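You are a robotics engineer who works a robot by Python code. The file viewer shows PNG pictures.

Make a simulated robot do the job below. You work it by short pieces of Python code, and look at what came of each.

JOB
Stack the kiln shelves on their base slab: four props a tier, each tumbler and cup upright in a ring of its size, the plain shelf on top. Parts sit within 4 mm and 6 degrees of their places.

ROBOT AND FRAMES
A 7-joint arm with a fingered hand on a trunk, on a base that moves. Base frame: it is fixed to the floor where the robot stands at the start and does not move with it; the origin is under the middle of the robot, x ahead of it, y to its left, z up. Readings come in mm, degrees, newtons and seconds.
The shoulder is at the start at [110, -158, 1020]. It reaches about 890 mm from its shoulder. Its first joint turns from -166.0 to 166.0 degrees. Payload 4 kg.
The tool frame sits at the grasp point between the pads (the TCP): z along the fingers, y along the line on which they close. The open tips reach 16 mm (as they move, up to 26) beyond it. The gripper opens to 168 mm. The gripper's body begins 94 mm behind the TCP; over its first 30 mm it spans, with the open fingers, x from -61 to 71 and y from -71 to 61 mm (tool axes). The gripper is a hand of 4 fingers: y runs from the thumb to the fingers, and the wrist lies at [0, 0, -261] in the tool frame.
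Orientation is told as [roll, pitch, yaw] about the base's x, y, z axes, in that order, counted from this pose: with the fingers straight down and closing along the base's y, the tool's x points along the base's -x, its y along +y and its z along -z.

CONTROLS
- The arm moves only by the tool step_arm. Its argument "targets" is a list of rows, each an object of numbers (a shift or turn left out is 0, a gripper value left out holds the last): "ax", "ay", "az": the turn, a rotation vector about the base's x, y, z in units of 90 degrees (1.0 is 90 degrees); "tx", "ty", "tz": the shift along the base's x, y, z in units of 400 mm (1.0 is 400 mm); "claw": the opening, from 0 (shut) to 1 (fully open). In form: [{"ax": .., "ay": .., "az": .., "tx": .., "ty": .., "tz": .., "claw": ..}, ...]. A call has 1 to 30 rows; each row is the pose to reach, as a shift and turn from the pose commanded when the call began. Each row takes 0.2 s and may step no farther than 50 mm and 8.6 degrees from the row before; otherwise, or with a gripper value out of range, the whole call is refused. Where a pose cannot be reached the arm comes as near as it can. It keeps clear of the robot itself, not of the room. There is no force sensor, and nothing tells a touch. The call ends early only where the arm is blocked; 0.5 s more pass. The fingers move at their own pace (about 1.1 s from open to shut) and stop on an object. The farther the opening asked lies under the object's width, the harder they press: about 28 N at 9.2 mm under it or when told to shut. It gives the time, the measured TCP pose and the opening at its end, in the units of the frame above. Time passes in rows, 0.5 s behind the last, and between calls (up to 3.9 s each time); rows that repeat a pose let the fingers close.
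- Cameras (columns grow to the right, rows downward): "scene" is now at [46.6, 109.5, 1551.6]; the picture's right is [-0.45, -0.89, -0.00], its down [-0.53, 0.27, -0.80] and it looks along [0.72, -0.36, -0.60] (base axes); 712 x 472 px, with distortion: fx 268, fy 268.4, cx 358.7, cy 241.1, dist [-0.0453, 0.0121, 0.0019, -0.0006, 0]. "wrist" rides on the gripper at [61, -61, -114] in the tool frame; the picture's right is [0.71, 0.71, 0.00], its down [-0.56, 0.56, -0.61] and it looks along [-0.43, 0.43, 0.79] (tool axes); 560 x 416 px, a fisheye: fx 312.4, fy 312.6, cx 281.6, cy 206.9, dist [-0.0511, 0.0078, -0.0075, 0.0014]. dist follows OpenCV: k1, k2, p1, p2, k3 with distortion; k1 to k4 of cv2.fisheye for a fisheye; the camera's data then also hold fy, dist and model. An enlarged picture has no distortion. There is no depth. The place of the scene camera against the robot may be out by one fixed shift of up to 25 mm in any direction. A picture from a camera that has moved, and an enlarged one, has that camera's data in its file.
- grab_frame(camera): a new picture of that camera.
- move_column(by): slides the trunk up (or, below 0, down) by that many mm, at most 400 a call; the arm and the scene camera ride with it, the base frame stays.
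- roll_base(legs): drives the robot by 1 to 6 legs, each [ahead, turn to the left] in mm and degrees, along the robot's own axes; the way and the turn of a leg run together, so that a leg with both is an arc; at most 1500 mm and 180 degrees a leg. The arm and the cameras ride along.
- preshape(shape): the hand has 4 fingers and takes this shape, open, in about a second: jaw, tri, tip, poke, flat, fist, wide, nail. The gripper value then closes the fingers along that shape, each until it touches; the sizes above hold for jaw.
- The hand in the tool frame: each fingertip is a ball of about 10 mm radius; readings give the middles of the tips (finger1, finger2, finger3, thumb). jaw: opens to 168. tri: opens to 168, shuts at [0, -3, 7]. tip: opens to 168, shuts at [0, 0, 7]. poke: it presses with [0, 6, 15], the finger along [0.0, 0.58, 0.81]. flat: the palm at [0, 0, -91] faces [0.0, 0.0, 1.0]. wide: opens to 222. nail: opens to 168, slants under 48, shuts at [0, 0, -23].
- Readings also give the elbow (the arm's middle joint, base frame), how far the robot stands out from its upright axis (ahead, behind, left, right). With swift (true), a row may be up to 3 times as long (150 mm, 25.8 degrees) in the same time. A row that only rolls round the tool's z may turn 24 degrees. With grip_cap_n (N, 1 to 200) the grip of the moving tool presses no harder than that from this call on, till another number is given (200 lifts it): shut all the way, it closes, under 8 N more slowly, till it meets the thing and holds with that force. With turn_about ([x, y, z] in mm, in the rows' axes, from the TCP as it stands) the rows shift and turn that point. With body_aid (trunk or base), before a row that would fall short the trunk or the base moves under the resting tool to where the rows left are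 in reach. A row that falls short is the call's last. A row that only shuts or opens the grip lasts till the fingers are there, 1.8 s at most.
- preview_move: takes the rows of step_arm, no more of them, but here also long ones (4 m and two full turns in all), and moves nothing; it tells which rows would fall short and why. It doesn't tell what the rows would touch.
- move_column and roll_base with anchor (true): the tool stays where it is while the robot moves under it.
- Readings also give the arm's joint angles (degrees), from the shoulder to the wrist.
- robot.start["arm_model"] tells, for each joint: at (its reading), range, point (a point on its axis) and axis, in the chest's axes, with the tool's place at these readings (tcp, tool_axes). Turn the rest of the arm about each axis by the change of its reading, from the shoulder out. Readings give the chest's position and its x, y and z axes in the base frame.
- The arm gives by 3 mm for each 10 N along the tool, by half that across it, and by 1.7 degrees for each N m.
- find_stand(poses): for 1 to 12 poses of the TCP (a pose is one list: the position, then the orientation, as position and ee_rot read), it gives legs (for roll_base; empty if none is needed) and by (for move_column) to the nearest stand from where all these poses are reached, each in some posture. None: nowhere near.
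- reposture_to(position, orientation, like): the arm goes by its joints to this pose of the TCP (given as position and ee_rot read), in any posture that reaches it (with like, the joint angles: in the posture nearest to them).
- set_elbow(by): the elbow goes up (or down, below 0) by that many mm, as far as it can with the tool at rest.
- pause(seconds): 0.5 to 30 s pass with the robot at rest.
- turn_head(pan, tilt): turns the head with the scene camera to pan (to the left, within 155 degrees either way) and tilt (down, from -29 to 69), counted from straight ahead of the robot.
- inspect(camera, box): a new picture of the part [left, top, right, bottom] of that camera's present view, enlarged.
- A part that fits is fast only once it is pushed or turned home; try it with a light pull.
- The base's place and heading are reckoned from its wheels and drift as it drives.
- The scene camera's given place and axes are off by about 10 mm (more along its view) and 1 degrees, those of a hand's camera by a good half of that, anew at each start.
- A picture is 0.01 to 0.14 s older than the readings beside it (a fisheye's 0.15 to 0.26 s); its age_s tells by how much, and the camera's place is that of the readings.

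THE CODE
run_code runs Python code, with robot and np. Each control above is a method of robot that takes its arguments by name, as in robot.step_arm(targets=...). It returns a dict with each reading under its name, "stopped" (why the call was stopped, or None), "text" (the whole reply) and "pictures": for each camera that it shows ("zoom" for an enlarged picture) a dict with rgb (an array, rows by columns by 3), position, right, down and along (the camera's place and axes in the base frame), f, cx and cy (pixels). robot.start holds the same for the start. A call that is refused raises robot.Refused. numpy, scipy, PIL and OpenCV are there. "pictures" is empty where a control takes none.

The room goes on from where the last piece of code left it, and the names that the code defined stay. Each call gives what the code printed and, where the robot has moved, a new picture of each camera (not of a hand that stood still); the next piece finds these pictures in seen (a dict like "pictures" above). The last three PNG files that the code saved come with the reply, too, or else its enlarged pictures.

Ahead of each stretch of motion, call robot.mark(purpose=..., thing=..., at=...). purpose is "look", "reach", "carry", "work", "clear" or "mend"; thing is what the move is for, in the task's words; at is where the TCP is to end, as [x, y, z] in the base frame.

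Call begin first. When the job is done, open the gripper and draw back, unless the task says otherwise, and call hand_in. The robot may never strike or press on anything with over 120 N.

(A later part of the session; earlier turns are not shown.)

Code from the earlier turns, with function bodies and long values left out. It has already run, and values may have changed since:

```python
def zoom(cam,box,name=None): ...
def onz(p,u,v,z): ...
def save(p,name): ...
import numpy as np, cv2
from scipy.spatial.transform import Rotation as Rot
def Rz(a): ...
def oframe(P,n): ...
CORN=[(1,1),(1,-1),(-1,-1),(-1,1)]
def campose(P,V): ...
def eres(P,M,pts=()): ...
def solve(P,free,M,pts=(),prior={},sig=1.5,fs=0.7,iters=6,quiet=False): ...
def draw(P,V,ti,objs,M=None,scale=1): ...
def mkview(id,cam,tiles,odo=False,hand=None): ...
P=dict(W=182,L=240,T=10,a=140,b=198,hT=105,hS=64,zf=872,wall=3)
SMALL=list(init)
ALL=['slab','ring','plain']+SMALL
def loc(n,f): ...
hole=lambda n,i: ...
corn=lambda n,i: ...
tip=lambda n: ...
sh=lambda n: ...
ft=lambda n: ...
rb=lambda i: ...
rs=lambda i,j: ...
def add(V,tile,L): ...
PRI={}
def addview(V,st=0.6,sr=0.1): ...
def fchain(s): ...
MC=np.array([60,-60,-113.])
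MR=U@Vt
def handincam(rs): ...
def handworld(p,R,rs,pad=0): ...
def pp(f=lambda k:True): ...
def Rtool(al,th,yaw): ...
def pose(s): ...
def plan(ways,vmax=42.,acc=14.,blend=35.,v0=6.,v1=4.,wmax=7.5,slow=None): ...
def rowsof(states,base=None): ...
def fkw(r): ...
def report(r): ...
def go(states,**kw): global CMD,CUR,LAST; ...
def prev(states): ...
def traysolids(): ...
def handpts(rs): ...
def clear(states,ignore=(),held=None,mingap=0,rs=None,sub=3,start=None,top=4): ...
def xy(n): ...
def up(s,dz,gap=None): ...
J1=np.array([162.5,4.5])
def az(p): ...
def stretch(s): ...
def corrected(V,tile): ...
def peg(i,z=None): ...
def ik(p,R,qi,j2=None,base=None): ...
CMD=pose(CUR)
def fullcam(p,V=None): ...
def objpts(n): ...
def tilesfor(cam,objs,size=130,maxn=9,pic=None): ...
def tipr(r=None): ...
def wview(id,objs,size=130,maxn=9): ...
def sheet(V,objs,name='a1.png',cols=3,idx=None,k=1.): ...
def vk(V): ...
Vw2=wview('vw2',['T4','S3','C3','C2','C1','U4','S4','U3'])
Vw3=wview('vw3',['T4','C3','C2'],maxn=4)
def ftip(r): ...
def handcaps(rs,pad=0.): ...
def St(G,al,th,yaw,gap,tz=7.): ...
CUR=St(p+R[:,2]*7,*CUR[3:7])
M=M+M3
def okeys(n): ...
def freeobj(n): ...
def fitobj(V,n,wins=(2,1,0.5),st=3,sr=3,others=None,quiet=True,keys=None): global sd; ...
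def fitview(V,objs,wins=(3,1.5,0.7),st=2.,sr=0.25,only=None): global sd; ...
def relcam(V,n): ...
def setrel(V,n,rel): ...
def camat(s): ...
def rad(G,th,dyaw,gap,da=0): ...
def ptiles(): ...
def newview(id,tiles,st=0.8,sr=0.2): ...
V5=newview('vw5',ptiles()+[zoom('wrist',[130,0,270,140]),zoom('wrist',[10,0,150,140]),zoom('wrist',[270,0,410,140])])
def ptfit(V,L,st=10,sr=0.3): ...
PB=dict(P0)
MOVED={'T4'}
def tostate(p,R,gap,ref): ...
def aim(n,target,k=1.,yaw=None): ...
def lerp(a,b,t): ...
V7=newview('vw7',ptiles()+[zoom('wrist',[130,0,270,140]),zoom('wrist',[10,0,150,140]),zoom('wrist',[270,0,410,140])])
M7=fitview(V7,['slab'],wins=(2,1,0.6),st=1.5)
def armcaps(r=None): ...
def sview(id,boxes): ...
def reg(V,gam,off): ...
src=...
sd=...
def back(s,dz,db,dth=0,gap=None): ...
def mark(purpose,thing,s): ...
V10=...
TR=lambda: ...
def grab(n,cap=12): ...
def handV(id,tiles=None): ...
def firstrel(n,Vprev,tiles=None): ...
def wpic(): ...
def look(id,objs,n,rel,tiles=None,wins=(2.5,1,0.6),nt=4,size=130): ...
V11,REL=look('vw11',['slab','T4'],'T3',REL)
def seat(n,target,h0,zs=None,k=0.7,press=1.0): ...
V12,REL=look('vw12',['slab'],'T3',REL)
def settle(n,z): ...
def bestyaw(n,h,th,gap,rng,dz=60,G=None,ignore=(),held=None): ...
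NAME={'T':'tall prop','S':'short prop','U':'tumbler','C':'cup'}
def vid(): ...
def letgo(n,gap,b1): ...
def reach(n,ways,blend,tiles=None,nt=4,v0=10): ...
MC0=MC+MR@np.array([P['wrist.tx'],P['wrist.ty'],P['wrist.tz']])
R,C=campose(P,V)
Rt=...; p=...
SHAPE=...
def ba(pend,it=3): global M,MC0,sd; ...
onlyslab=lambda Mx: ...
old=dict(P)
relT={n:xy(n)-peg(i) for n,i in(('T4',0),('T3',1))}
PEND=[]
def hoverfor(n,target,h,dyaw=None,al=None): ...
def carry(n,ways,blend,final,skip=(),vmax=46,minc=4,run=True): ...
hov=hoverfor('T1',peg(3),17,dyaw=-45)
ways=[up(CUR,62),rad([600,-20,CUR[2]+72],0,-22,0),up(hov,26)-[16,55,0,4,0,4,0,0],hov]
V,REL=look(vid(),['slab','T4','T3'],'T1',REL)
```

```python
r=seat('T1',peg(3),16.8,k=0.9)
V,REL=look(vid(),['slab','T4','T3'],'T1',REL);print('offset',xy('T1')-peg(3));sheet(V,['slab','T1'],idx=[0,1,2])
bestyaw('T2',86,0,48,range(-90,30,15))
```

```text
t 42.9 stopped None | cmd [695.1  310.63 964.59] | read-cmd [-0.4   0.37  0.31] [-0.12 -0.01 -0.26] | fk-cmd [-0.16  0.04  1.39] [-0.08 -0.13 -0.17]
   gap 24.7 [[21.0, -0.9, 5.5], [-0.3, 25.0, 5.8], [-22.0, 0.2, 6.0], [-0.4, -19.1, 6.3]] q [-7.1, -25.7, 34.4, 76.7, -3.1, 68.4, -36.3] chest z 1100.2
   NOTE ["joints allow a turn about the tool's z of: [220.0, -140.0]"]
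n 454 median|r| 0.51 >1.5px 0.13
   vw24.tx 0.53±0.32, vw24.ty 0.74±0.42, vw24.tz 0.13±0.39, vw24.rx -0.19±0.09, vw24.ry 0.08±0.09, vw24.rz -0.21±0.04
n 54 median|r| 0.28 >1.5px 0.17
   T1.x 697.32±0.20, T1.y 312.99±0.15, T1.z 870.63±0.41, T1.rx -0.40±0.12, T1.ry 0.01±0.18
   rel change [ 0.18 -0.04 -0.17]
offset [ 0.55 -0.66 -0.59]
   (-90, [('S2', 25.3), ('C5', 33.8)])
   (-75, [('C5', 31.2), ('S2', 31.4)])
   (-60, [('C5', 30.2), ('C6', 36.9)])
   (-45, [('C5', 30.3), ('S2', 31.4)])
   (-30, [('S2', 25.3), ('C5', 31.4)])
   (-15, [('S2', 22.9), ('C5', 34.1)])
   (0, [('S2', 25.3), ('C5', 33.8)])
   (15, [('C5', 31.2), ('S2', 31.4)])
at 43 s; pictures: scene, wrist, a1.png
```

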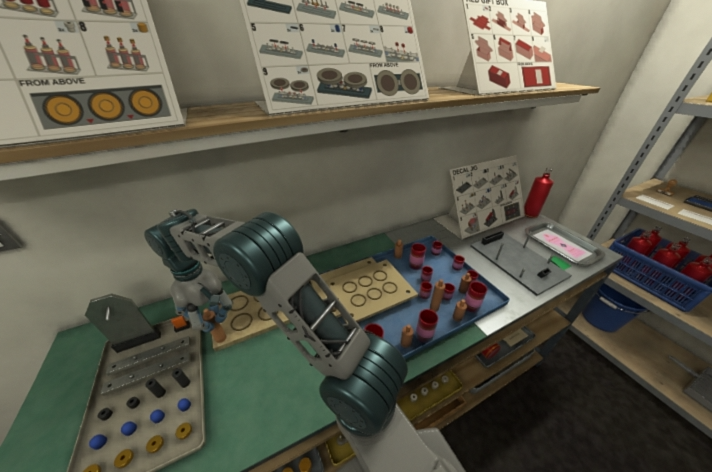

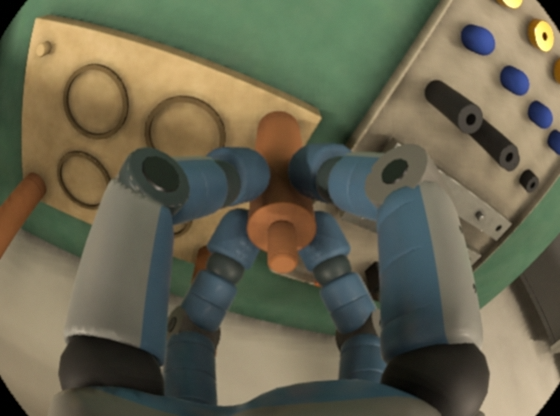

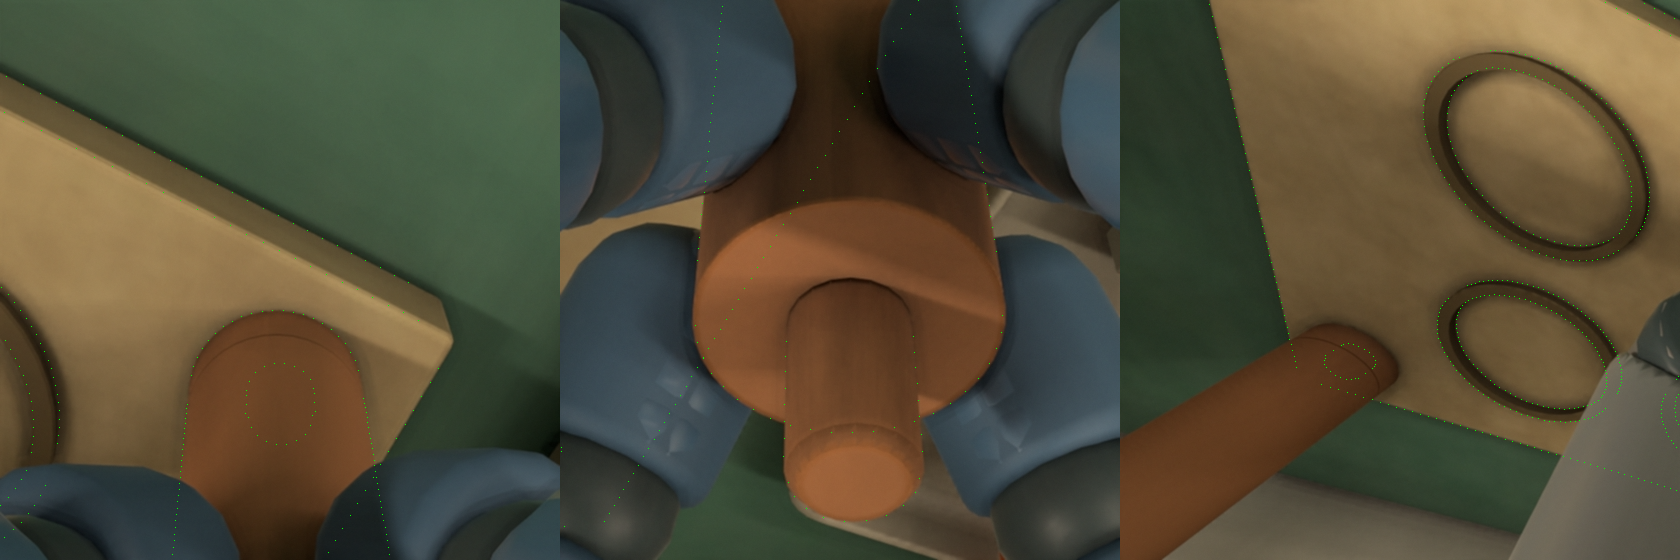

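```python
def reach(n,ways,blend,v0=10,minc=2.5):
    path=plan([CUR]+ways,vmax=46,blend=blend,v0=v0);c=clear(path,start=CUR);print(len(path),c);assert c[0][1]>minc,c
    t=robot.preview_move(targets=rowsof(path))['text'];assert t.startswith('every row'),t
    mark('reach',NAME[n[0]],ways[-1]);go(np.vstack([path,path[-1]]))
def afterclose(n,tiles=None,nt=4):
    V=newview(vid(),(tiles or ptiles)()+tilesfor('wrist',TR(),140,nt,pic=wpic()))
    V['M']=fitview(V,TR(),wins=(2.5,1,0.6),st=1.5);PEND.append((V,V['M']))
    R,C=campose(P,V);p,Rt=CMD;print('   true-cmd camera',C-(p+Rt@np.array([63.7,-60.5,-112.4])))
    fitobj(V,n,wins=(3,1.5,0.5));print('   grip point - object',CUR[:3]-xy(n));return V,relcam(V,n)
def flat(s):
    s=s.copy();s[3]=az(s);s[4]=0;return s
settle('T1',P['slab.z'])
b1=up(CUR,58,52);b1[4]=0
letgo('T1',52,b1);CUR=flat(CUR)
g=rad(xy('T2')+[0,0,86],0,-45,48)
reach('T2',[rad([600,0,1025],0,-45,48),up(g,72),g],[80,28])
grab('T2');V,REL=afterclose('T2');sheet(V,ALL)
```

```text
t 45.2 stopped None | cmd [ 695.05  310.79 1022.59] | read-cmd [ 0.45  0.41 -0.09] [ 0.05  0.19 -0.06] | fk-cmd [-0.21  0.   -0.58] [ 0.12  0.24 -0.09]
   gap 53.5 [[36.3, -0.2, 8.1], [0.2, 37.0, 6.9], [-36.0, -0.7, 6.1], [0.4, -35.8, 7.0]] q [-9.3, -23.6, 32.1, 69.1, -1.3, 78.9, -37.9] chest z 1100.2
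   NOTE ["joints allow a turn about the tool's z of: [220.0, -200.0]"]
19 [('T2', 8.5), ('T1', 10.4), ('C5', 30.3), ('S2', 31.4)]
t 49.6 stopped None | cmd [ 551.71 -318.23  948.48] | read-cmd [-1.51 -1.37 -0.48] [ 0.08  0.21 -0.23] | fk-cmd [-1.35 -0.21  0.72] [-0.03  0.16 -0.2 ]
   gap 48.8 [[34.1, 0.5, 7.0], [0.0, 34.0, 6.9], [-34.0, 0.2, 6.4], [0.3, -33.8, 7.4]] q [48.8, -9.0, 11.6, 114.4, 0.2, 54.1, -42.2] chest z 1099.6
   NOTE ["joints allow a turn about the tool's z of: [230.0, -140.0]"]
t 51.4 stopped None | cmd [ 551.71 -318.23  948.48] | read-cmd [-1.31 -1.37 -0.48] [ 0.09  0.11 -0.23] | fk-cmd [-0.98 -0.48  0.72] [-0.09  0.08 -0.3 ]
   gap 24.0 [[22.3, 0.8, 6.1], [-0.3, 24.0, 6.7], [-21.8, 0.3, 5.7], [0.1, -19.6, 7.4]] q [48.8, -9.0, 11.6, 114.4, 0.2, 54.0, -42.1] chest z 1099.6
   NOTE ["joints allow a turn about the tool's z of: [230.0, -140.0]"]
n 804 median|r| 0.29 >1.5px 0.05
   vw25.tx -0.36±0.12, vw25.ty 0.12±0.13, vw25.tz -0.91±0.17, vw25.rx -0.07±0.02, vw25.ry -0.02±0.04, vw25.rz 0.03±0.02
   true-cmd camera [-0.58  0.51 -1.34]
n 59 median|r| 0.37 >1.5px 0.17
   T2.x 552.02±0.16, T2.y -318.27±0.15, T2.z 855.08±0.48, T2.rx -0.03±0.15, T2.ry 0.57±0.18
   grip point - object [-0.31  0.04 86.4 ]
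at 51 s; pictures: scene, wrist, a1.png
```

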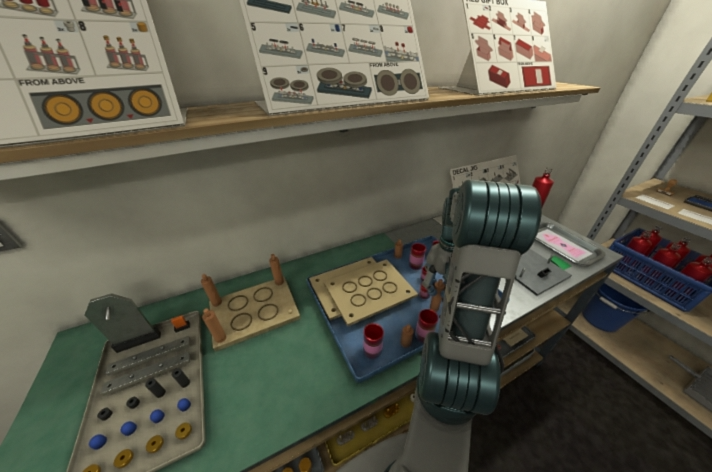

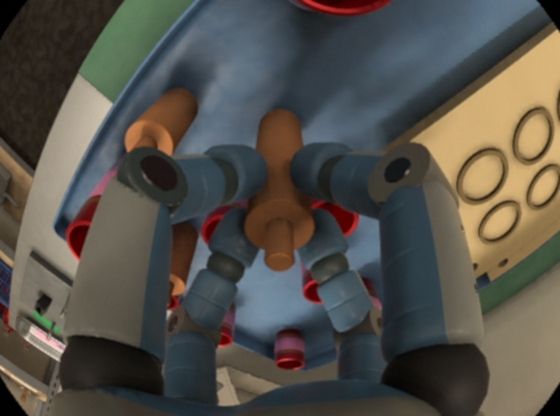

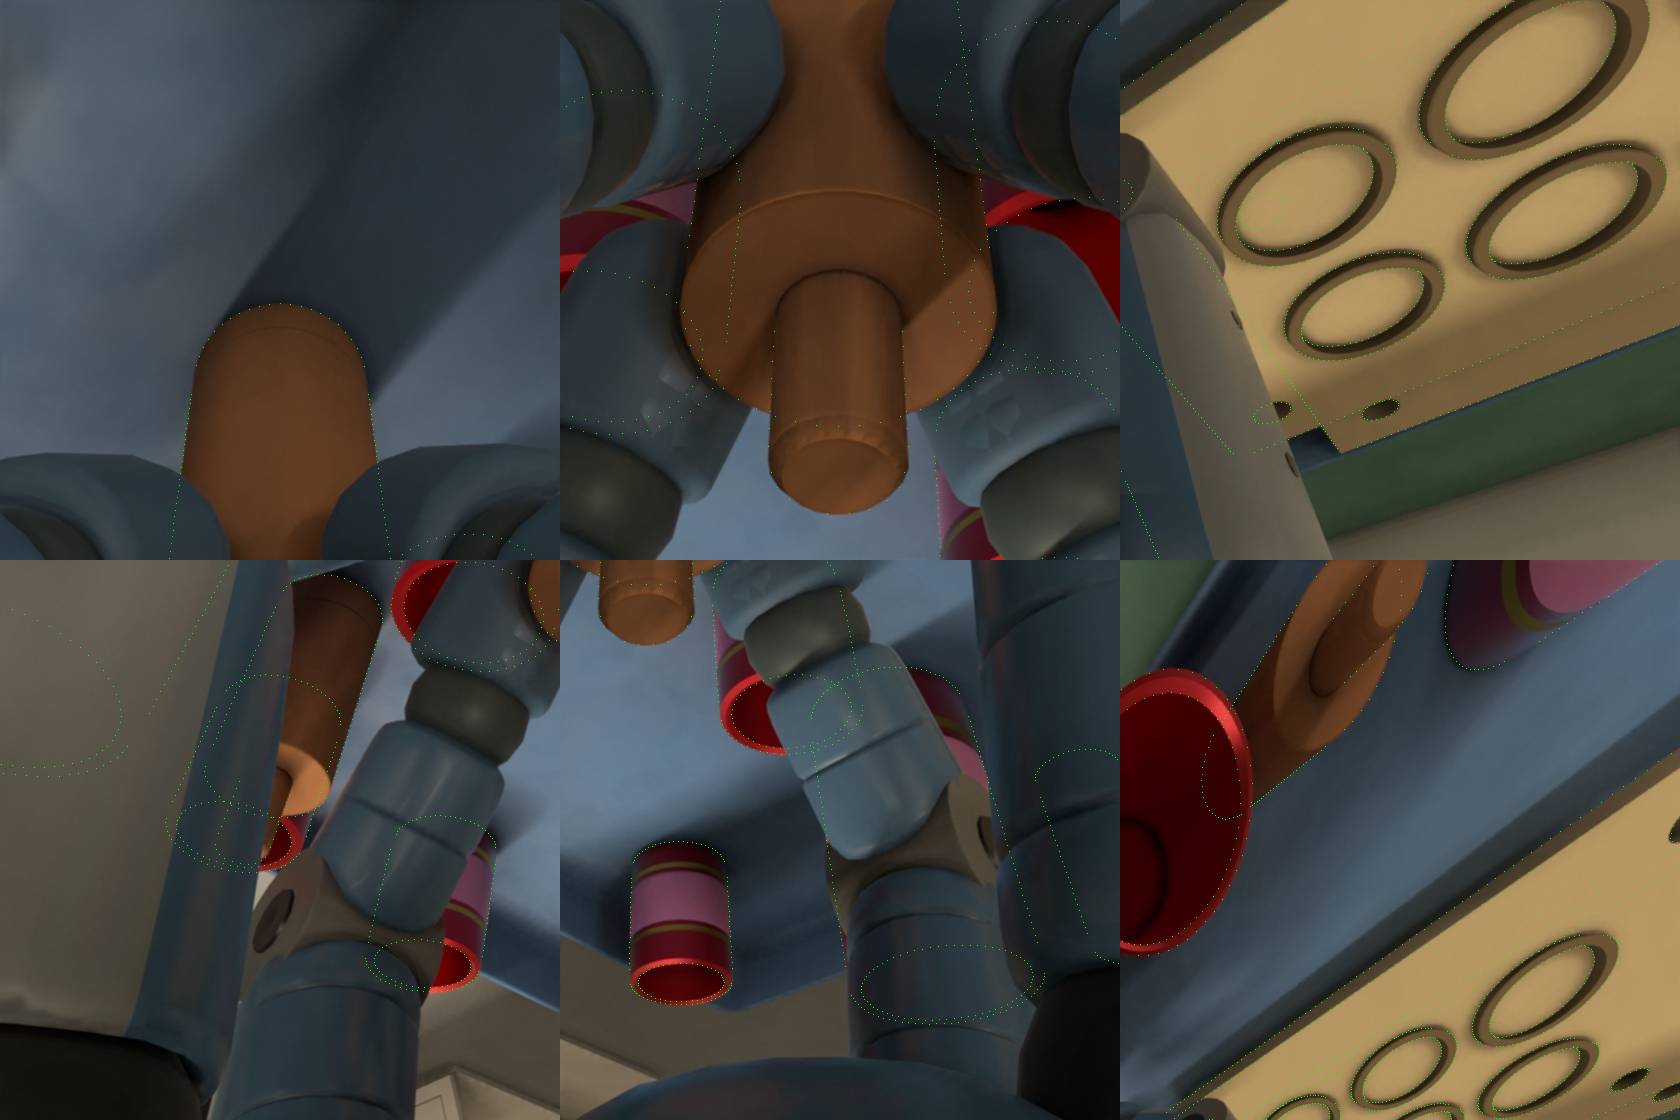

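```python
hov=hoverfor('T2',peg(2),17,dyaw=-30)
ways=[up(CUR,66),rad([640,-110,CUR[2]+72],0,-38,0),up(hov,30)-[16,50,0,4,0,4,0,0],hov]
carry('T2',ways,[22,80,30],up(hov,-17))
V,REL=look(vid(),['slab','T4','T3','T1'],'T2',REL);print('offset',xy('T2')-peg(2));sheet(V,['slab','T1','T2','T3','T4'])
```

```text
15 [('~slab', 17.0), ('~C5', 23.0), ('~ring', 28.9), ('~C6', 36.7), ('~plain', 39.2)] stretch 415
every row is in reach
t 54.9 stopped None | cmd [707.77 109.69 981.62] | read-cmd [ 0.43  0.21 -0.52] [0.16 0.16 0.16] | fk-cmd [-0.19  0.12 -0.12] [0.16 0.17 0.2 ]
   gap 23.4 [[22.3, 0.8, 6.1], [-0.3, 24.0, 6.7], [-21.3, -0.3, 5.9], [0.1, -19.6, 7.4]] q [13.2, -29.4, 21.5, 93.5, -0.5, 65.1, -51.6] chest z 1099.9
   NOTE ["joints allow a turn about the tool's z of: [240.0, -120.0]"]
n 83 median|r| 0.72 >1.5px 0.24
   vw26.tx 0.97±0.54, vw26.ty 0.65±0.74, vw26.tz -1.00±0.87, vw26.rx -0.06±0.18, vw26.ry 0.13±0.17, vw26.rz 0.18±0.08
n 56 median|r| 0.21 >1.5px 0.14
   T2.x 708.24±0.20, T2.y 111.36±0.15, T2.z 887.52±0.42, T2.rx -0.67±0.12, T2.ry 0.78±0.19
   rel change [-0.19 -0.36 -0.46]
offset [ 0.31  1.4  16.31]
at 55 s; pictures: scene, wrist, a1.png
```

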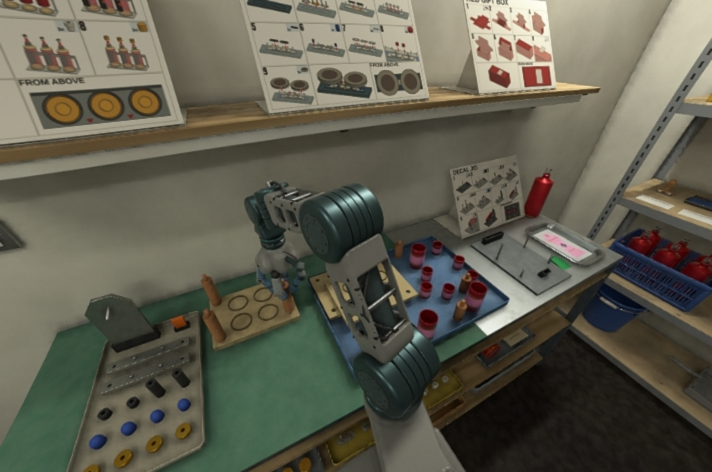

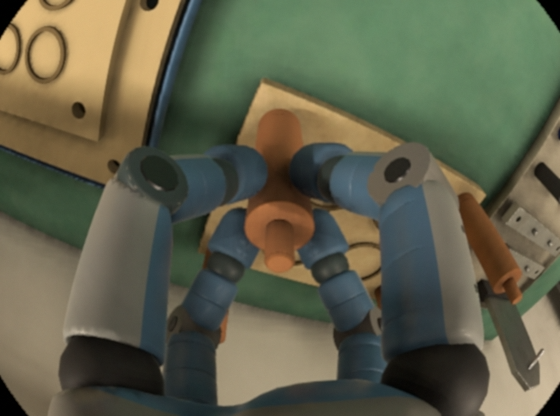

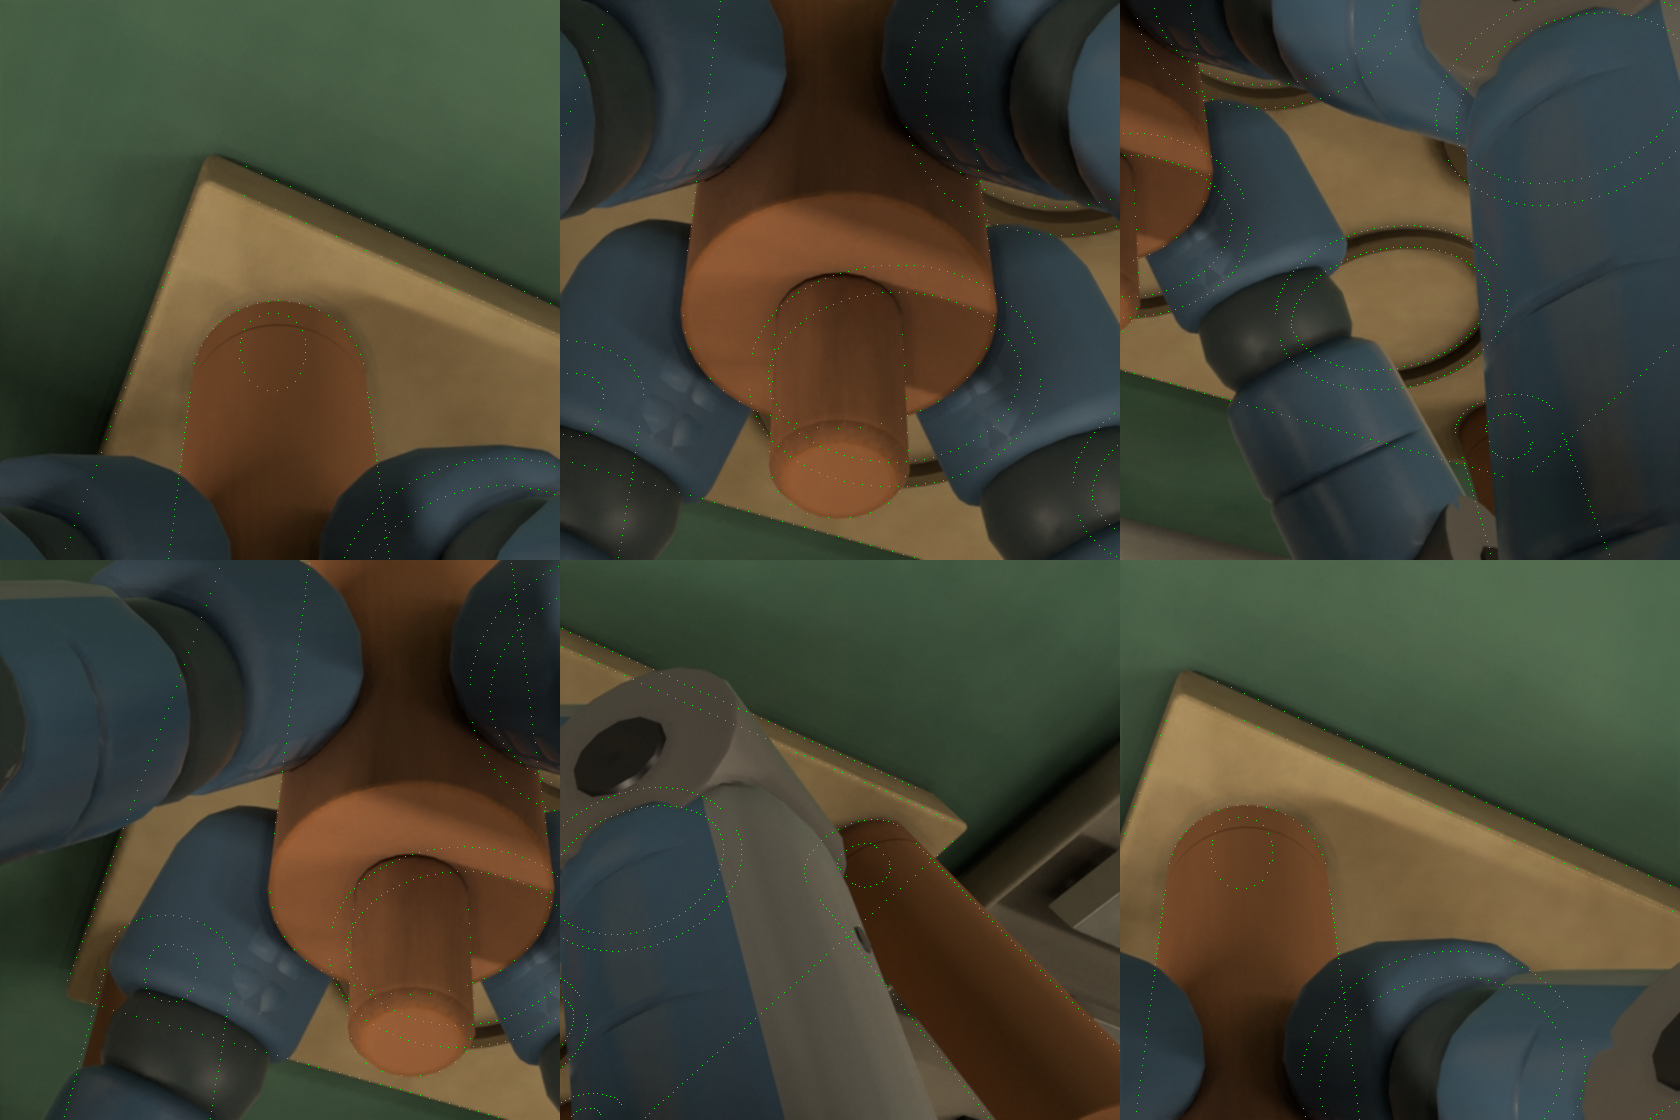

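```python
src=src.replace("""            o['top%d'%i]=('line',L(a[0]*w,a[1]*l,0),L(b[0]*w,b[1]*l,0),None)
""","""            o['top%d'%i]=('line',L(a[0]*w,a[1]*l,0),L(b[0]*w,b[1]*l,0),None)
            if n=='slab':
                c=1.;A_,B_=L(a[0]*P['W']/2,a[1]*P['L']/2,0),L(b[0]*P['W']/2,b[1]*P['L']/2,0)
                o['top%d'%i]+=((999,999),)
                for nm,(e1,e2),rg in(('ta',(c,0),(-90,-45)),('tb',(0,c),(-45,0)),('tc',(c/2,c/2),(12,90)),('td',(0,P['slab.t2']),(12,90))):
                    o[nm+str(i)]=('line',A_-nn*e1-R[:,2]*e2,B_-nn*e1-R[:,2]*e2,nn,rg)
""").replace("o['bot%d'%i]=('line',L(a[0]*w,a[1]*l,-t),L(b[0]*w,b[1]*l,-t),nn)","o['bot%d'%i]=('line',L(a[0]*w,a[1]*l,-t),L(b[0]*w,b[1]*l,-t),nn)+(((999,999),) if n=='slab' else ())").replace("""    if pr[0]=='line':
        if pr[3] is not None:""","""    if pr[0]=='line':
        if len(pr)>4:
            if pr[4][0]==999: return np.zeros(0)
            v=cam-pr[1];s_=np.degrees(np.arctan2(pr[3]@v,v[2]))
            if not pr[4][0]<s_<=pr[4][1]: return np.zeros(0)
        elif pr[3] is not None:""")
exec(src);P['slab.t2']=PB['slab.t2']=19.;SHAPE.append('slab.t2');PRI['slab.t2']=(19,1)
V['tiles']+=[zoom('wrist',[20,0,160,140]),zoom('wrist',[70,60,190,180])]
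Mx=fitview(V,['slab','T4','T3','T1','ring','plain'],wins=(1.2,0.6),st=1.5);setrel(V,'T2',REL);print('offset',xy('T2')-peg(2))
print([(m['pn'],len(m['t']),round(float(np.median(eres(P,[m])/m['w'])),1)) for m in Mx if m['n']=='slab'])
Vs=sview('vs7',[[195,270,315,350]]);fitview(Vs,['slab','T4','T1'],wins=(2,1),st=0.8,sr=0.12)
Mo=fitobj([V,Vs],'T2',wins=(1.5,1,0.6));REL=relcam(V,'T2');print(xy('T2')-peg(2),[(m['V']['id'],m['pn'],len(m['t']),eres(P,[m]).mean().round(2)) for m in Mo])
save(draw(P,Vs,0,['slab','T2','T1'],scale=2),'a1.png');sheet(V,ALL,'a2.png',idx=[0,4,6])
```

```text
n 713 median|r| 0.27 >1.5px 0.09
   vw26.tx 0.52±0.21, vw26.ty 0.70±0.15, vw26.tz -0.45±0.19, vw26.rx -0.08±0.04, vw26.ry 0.21±0.05, vw26.rz -0.13±0.02
offset [-0.24  0.92 16.73]
[('ta0', 4, -0.1), ('ta0', 1, 0.3), ('ta0', 6, 0.6), ('tc2', 14, 0.1), ('tc2', 6, 0.1), ('td2', 15, 2.6), ('td2', 10, 1.1), ('rit0', 2, 2.4), ('rob0', 4, 2.7), ('rot1', 1, 0.2)]
n 845 median|r| 0.33 >1.5px 0.07
   vs7.tx 0.49±0.53, vs7.ty -0.65±0.62, vs7.tz -0.21±0.62, vs7.rx 0.00±0.04, vs7.ry 0.01±0.04, vs7.rz 0.03±0.04
n 116 median|r| 0.19 >1.5px 0.08
   T2.x 707.52±0.19, T2.y 110.79±0.12, T2.z 888.57±0.34, T2.rx -0.53±0.11, T2.ry 0.61±0.16
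[-0.41  0.84 17.36] [('vw26', 'sil', 7, np.float64(0.7)), ('vw26', 'sil', 6, np.float64(0.06)), ('vw26', 'bot', 15, np.float64(-0.02)), ('vw26', 'top', 11, np.float64(-0.68)), ('vw26', 'psil', 7, np.float64(0.45)), ('vw26', 'ptop', 10, np.float64(0.22)), ('vs7', 'sil', 33, np.float64(-0.04)), ('vs7', 'bot', 15, np.float64(0.05)), ('vs7', 'top', 6, np.float64(-0.01)), ('vs7', 'psil', 5, np.float64(-0.54)), ('vs7', 'ptop', 1, np.float64(0.4))]
at 55 s; pictures: a1.png, a2.png
```

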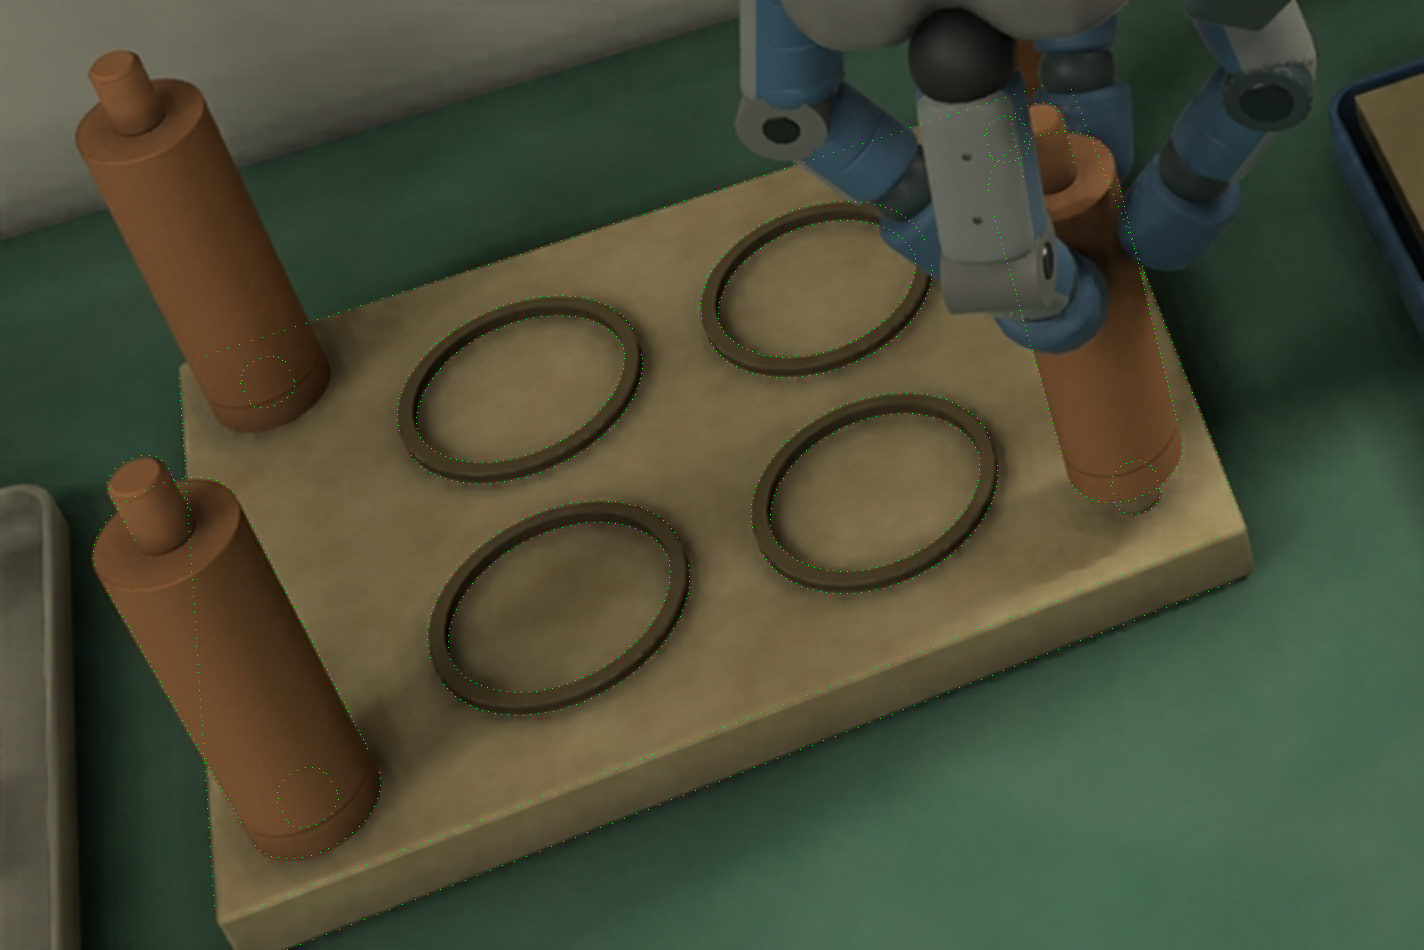

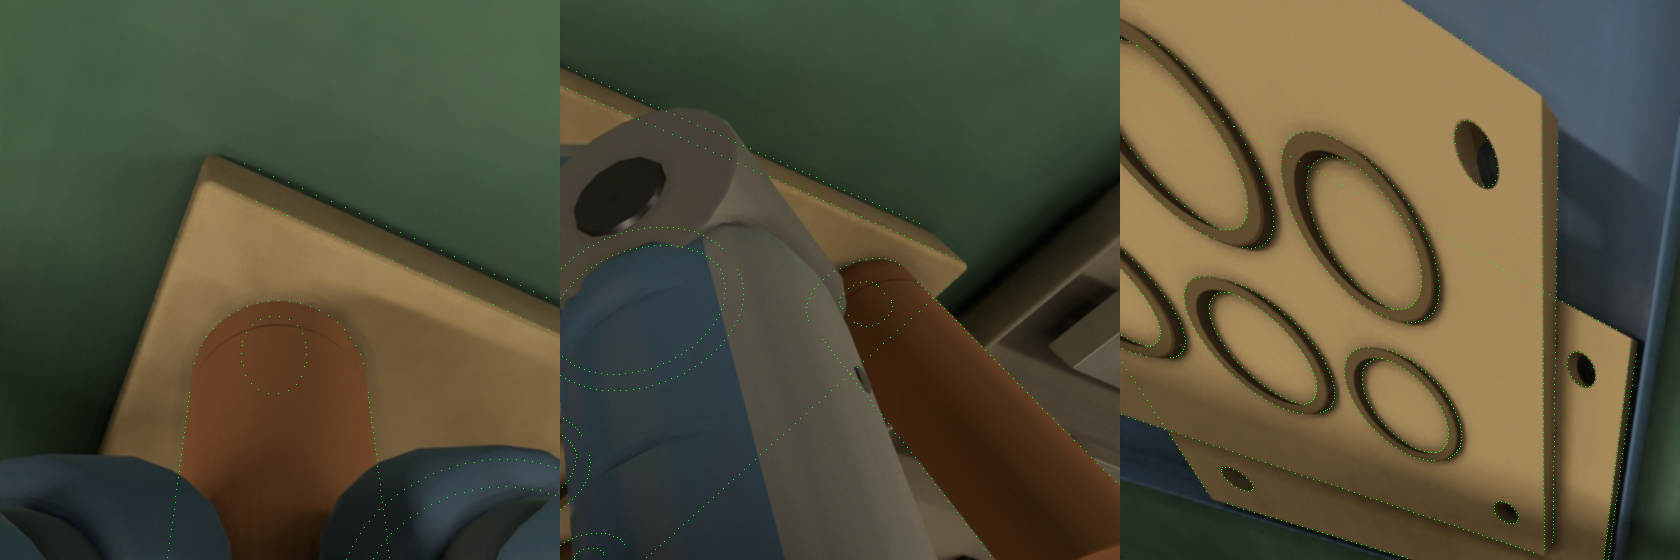

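```python
P['slab.t2']=PB['slab.t2']=17.3;PRI['slab.t2']=(17.3,0.7)
r=seat('T2',peg(2),17.3,k=0.7,press=0.8)
V,REL=look(vid(),['slab','T4','T3','T1','ring','plain'],'T2',REL,tiles=lambda:ptiles()+[zoom('wrist',[20,0,160,140]),zoom('wrist',[70,60,190,180])]);print('offset',xy('T2')-peg(2));sheet(V,['slab','T2'],idx=[0,1,2])
settle('T2',P['slab.z'])
def ringb(i):
    R,C=oframe(P,'slab');return C+R@np.array([CORN[i][0]*40.,CORN[i][1]*40.,0])
Pk=dict(P)
for n in('U1','U2','U3','U4'):
    print(n,round(az(xy(n))),round(np.hypot(*(xy(n)[:2]-J1))),[(da,clear([up(rad(xy(n)+[0,0,68],4 if n=='U4' else 0,da,68),z) for z in(50,0)],ignore=[n],sub=6,top=1)[0]) for da in range(-90,0,10)])
for i,n in enumerate(('U1','U2','U3','U4')): P[n+'.x'],P[n+'.y'],P[n+'.z']=ringb(i)
for i,n in enumerate(('U1','U2','U3','U4')):
    print(i,round(az(ringb(i))),round(stretch(rad(ringb(i)+[0,0,68+45],0,0,0))),[(yw,clear([up(St(ringb(i)+[0,0,68],0,0,yw,62),z) for z in(50,0)],ignore=[n],sub=6,top=1)[0]) for yw in range(-90,0,10)])
P.clear();P.update(Pk)
```

```text
t 56.6 stopped None | cmd [707.48 108.25 963.45] | read-cmd [ 0.32 -0.95  1.85] [ 0.1  -0.05  0.26] | fk-cmd [-0.33 -0.09  1.72] [ 0.03 -0.05  0.19]
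   gap 23.3 [[22.3, 0.8, 6.1], [-0.3, 24.0, 6.7], [-21.3, -0.3, 5.9], [0.1, -19.6, 7.4]] q [13.8, -30.0, 22.0, 96.2, -0.5, 61.2, -51.6] chest z 1099.9
   NOTE ["joints allow a turn about the tool's z of: [240.0, -120.0]"]
n 623 median|r| 0.22 >1.5px 0.08
   vw27.tx 0.20±0.21, vw27.ty 0.84±0.13, vw27.tz 0.06±0.16, vw27.rx 0.02±0.03, vw27.ry -0.00±0.05, vw27.rz -0.04±0.03
n 55 median|r| 0.33 >1.5px 0.13
   T2.x 708.85±0.20, T2.y 110.12±0.15, T2.z 871.61±0.39, T2.rx 0.06±0.11, T2.ry -0.10±0.19
   rel change [0.38 0.   0.86]
offset [0.92 0.17 0.39]
U1 -13 345 [(-90, ('S1', 27.9)), (-80, ('S1', 28.6)), (-70, ('S1', 31.7)), (-60, ('S1', 36.8)), (-50, ('rim', 39.1)), (-40, ('rim', 40.2)), (-30, ('S1', 39.8)), (-20, ('S1', 33.9)), (-10, ('S1', 29.8))]
U2 -36 395 [(-90, ('S1', 12.4)), (-80, ('S1', 5.7)), (-70, ('S1', 0.5)), (-60, ('S1', -3.0)), (-50, ('S1', -3.2)), (-40, ('S1', 0.3)), (-30, ('S1', 5.3)), (-20, ('S1', 11.9)), (-10, ('S1', 19.2))]
U3 -52 557 [(-90, ('S2', 14.0)), (-80, ('S3', 10.0)), (-70, ('S3', 4.9)), (-60, ('S3', 2.2)), (-50, ('S3', 2.4)), (-40, ('S3', 5.4)), (-30, ('S2', 5.8)), (-20, ('S2', 5.9)), (-10, ('S2', 8.8))]
U4 -33 698 [(-90, ('C4', 19.2)), (-80, ('C4', 15.2)), (-70, ('C4', 13.0)), (-60, ('C4', 12.7)), (-50, ('C4', 14.2)), (-40, ('S4', 15.9)), (-30, ('S4', 14.9)), (-20, ('S4', 16.5)), (-10, ('S4', 20.5))]
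0 21 553 [(-90, ('U4', -7.3)), (-80, ('U4', -6.6)), (-70, ('U4', -2.3)), (-60, ('U4', 4.7)), (-50, ('T4', 5.1)), (-40, ('T4', -4.8)), (-30, ('T4', -11.0)), (-20, ('T4', -11.0)), (-10, ('T4', -6.5))]
1 15 533 [(-90, ('U3', -7.3)), (-80, ('U3', -6.6)), (-70, ('T3', -9.5)), (-60, ('T3', -12.2)), (-50, ('T3', -9.6)), (-40, ('T3', -0.6)), (-30, ('T3', 9.5)), (-20, ('U3', 1.9)), (-10, ('U3', -4.3))]
2 16 458 [(-90, ('U2', -7.3)), (-80, ('U2', -6.6)), (-70, ('U2', -2.3)), (-60, ('U4', 4.7)), (-50, ('T2', 5.6)), (-40, ('T2', -4.4)), (-30, ('T2', -11.0)), (-20, ('T2', -11.0)), (-10, ('T2', -7.1))]
3 24 480 [(-90, ('U1', -7.3)), (-80, ('U1', -6.6)), (-70, ('T1', -10.1)), (-60, ('T1', -13.2)), (-50, ('T1', -10.6)), (-40, ('T1', -1.4)), (-30, ('T1', 8.7)), (-20, ('U1', 1.9)), (-10, ('U1', -4.3))]
at 57 s; pictures: scene, wrist, a1.png
```

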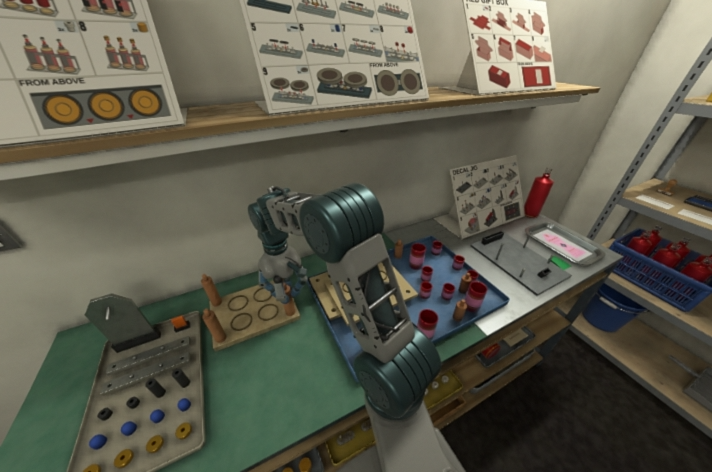

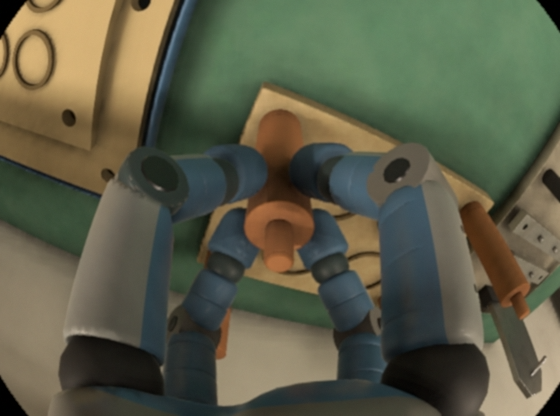

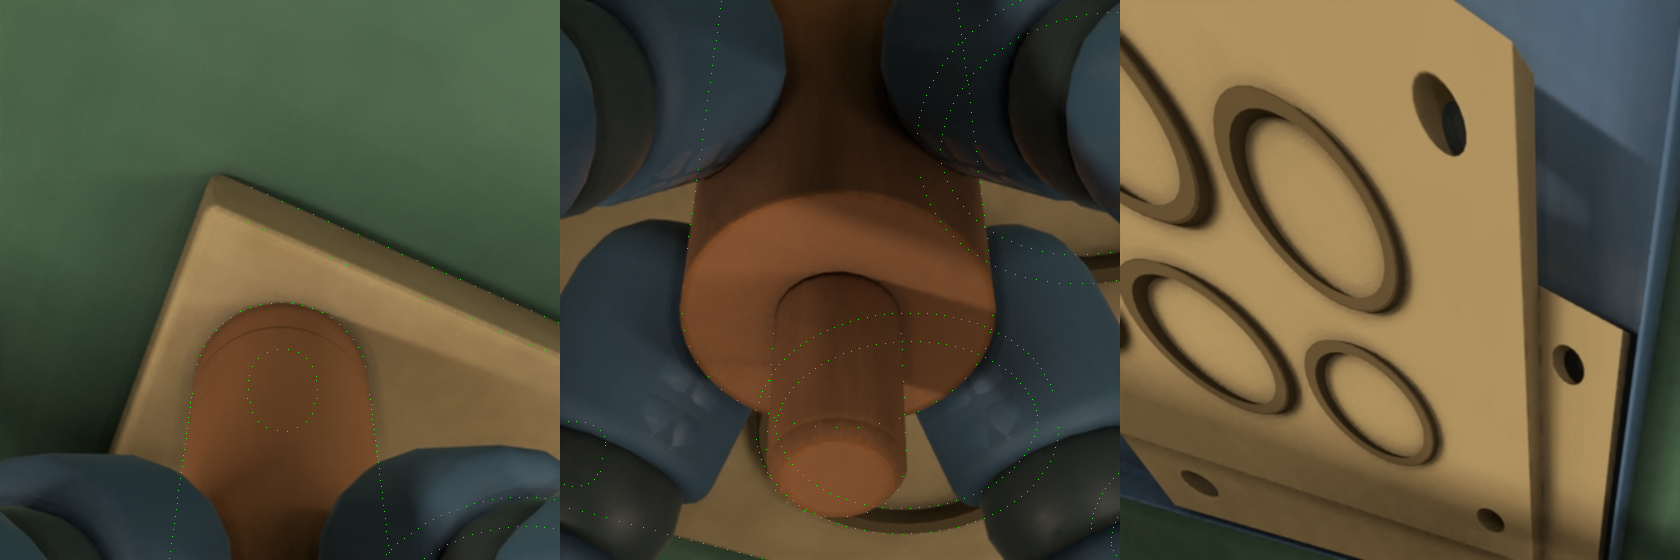

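```python
def utiles(): return [zoom('wrist',[210,55,350,195]),zoom('wrist',[205,160,355,310])]
b1=up(CUR,58,52);b1[4]=0
letgo('T2',52,b1);CUR=flat(CUR)
g=rad(xy('U4')+[0,0,72],5,-76,70)
reach('U4',[rad([730,-200,1010],3,-60,70),up(g,66),g],[80,28])
grab('U4');V,REL=afterclose('U4',utiles);sheet(V,ALL)
```

```text
t 58.9 stopped None | cmd [ 707.53  108.29 1021.45] | read-cmd [ 0.27 -0.09  0.75] [ 0.19 -0.07  0.16] | fk-cmd [0.05 0.59 0.74] [ 0.22 -0.02  0.12]
   gap 51.4 [[34.8, 0.2, 5.7], [-0.3, 35.8, 7.1], [-36.1, 0.3, 6.9], [0.4, -35.3, 7.0]] q [12.3, -28.0, 18.7, 89.2, -0.7, 72.0, -51.8] chest z 1099.9
   NOTE ["joints allow a turn about the tool's z of: [240.0, -120.0]"]
17 [('U4', 8.2), ('T2', 10.9), ('C4', 16.2), ('S4', 36.3)]
t 62.7 stopped None | cmd [ 747.64 -375.84  934.46] | read-cmd [ 1.56 -0.46 -1.16] [ 0.05 -0.18 -0.02] | fk-cmd [ 1.17  1.31 -0.11] [ 0.07 -0.02  0.11]
   gap 68.0 [[43.7, 0.3, 7.4], [-0.5, 42.7, 7.4], [-43.7, -0.4, 7.0], [-0.6, -44.2, 6.3]] q [34.1, 2.5, 50.2, 56.1, -0.4, 68.7, -14.4] chest z 1099.9
   NOTE ["joints allow a turn about the tool's z of: [190.0, -160.0]"]
t 65.4 stopped None | cmd [ 747.64 -375.84  934.46] | read-cmd [ 1.26 -0.46 -0.66] [-0.04 -0.14 -0.02] | fk-cmd [0.74 1.4  0.35] [ 0.07 -0.03  0.1 ]
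   gap 0.1 [[12.7, 0.3, 8.7], [0.4, 9.0, 9.1], [-12.8, 0.2, 9.2], [0.3, -8.0, 8.3]] q [34.1, 2.5, 50.1, 56.2, -0.4, 68.7, -14.4] chest z 1099.9
   NOTE ["joints allow a turn about the tool's z of: [190.0, -160.0]"]
n 502 median|r| 0.39 >1.5px 0.14
   vw28.tx 0.18±0.23, vw28.ty 0.05±0.17, vw28.tz -0.88±0.16, vw28.rx 0.02±0.06, vw28.ry 0.04±0.05, vw28.rz -0.10±0.03
   true-cmd camera [ 0.84  0.74 -1.6 ]
Traceback (most recent call last):
  File "code56", line 6, in <module>
    grab('U4');V,REL=afterclose('U4',utiles);sheet(V,ALL)
                     ~~~~~~~~~~^^^^^^^^^^^^^
  File "code52", line 9, in afterclose
    fitobj(V,n,wins=(3,1.5,0.5));print('   grip point - object',CUR[:3]-xy(n));return V,relcam(V,n)
    ~~~~~~^^^^^^^^^^^^^^^^^^^^^^
ValueError: need at least one array to concatenate
at 66 s; pictures: scene, wrist, 257_zoom.png, 258_zoom.png, 259_zoom.png
```

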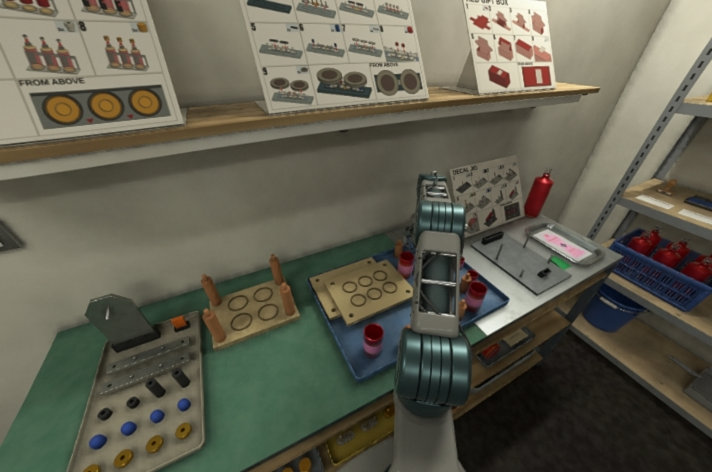

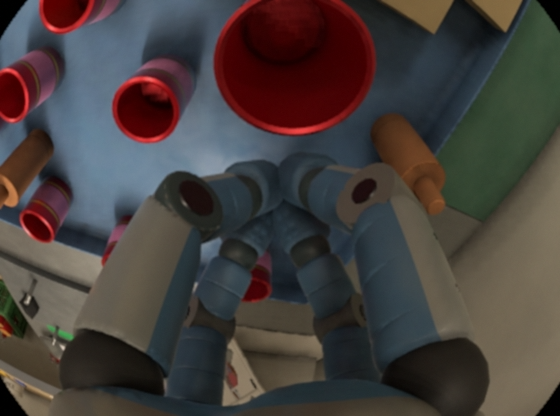

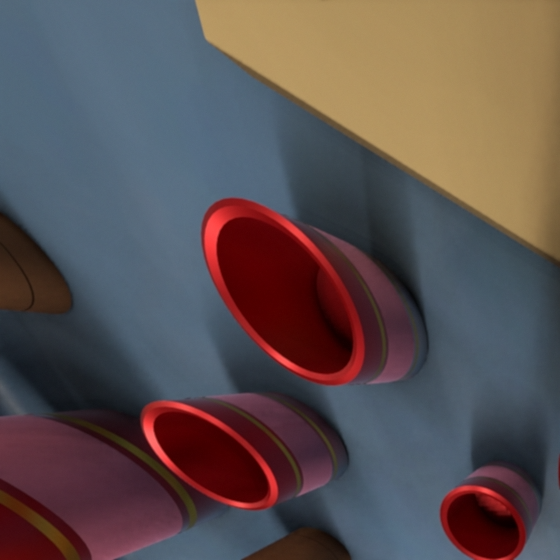

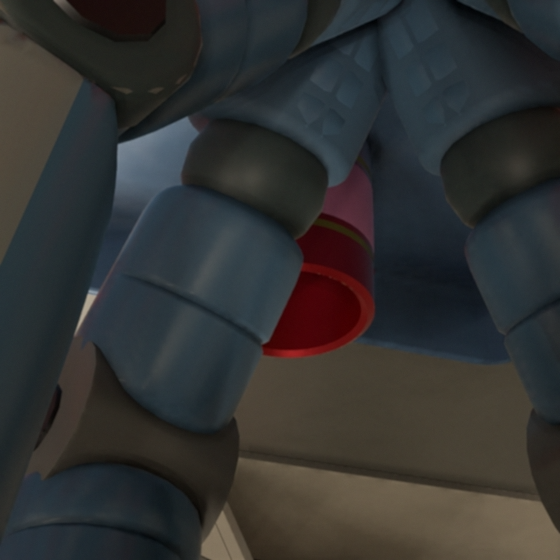

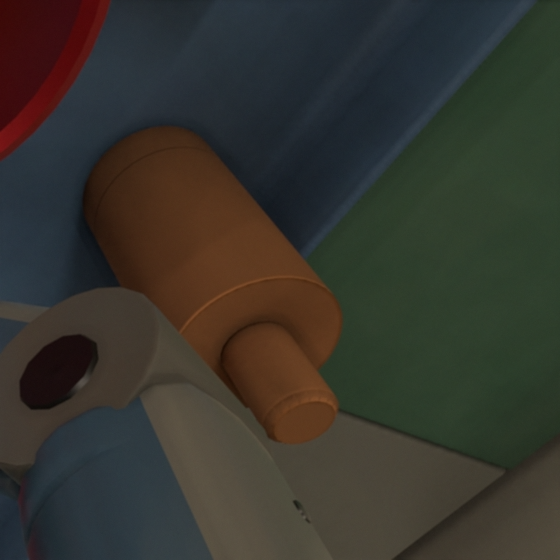

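```python
PEND.pop()
V=newview(vid(),[zoom('wrist',[205,0,385,180]),zoom('wrist',[90,30,220,160]),zoom('wrist',[345,95,475,225]),zoom('wrist',[0,30,130,160]),zoom('wrist',[0,130,130,260]),zoom('wrist',[370,0,520,150])])
P['U4.x'],P['U4.y']=725.,-315.
V['M']=fitview(V,TR(),wins=(2.5,1,0.6),st=1.5)
c=corrected(V,wpic());print(onz(c,296,60,P['zf']+87.8))
Vs=sview('vs7',[[345,225,465,305]])
P['U4.x'],P['U4.y'],_=onz(c,296,60,P['zf']+87.8)
fitobj(V,'U4',wins=(5,3,1.5),keys=['U4.x','U4.y'],st=10);fitobj(V,'U4',wins=(1.5,0.6))
print('moved by',xy('U4')[:2]-[PB['U4.x'],PB['U4.y']],'floor',P['zf'])
sheet(V,ALL);save(draw(P,Vs,0,ALL,scale=2),'a2.png')
```

```text
n 562 median|r| 0.5 >1.5px 0.12
   vw29.tx 0.26±0.17, vw29.ty 0.01±0.15, vw29.tz -0.98±0.10, vw29.rx 0.04±0.05, vw29.ry 0.08±0.05, vw29.rz -0.11±0.02
[ 723.04 -309.07  943.28]
n 70 median|r| 0.32 >1.5px 0.06
   U4.x 724.09±0.05, U4.y -310.77±0.05
n 74 median|r| 0.18 >1.5px 0.03
   U4.x 723.78±0.38, U4.y -310.23±0.86, U4.z 855.83±0.14, U4.rx 0.39±0.59, U4.ry 0.17±0.27
moved by [-24.37  65.94] floor 855.4827431238933
at 66 s; pictures: a1.png, a2.png
```

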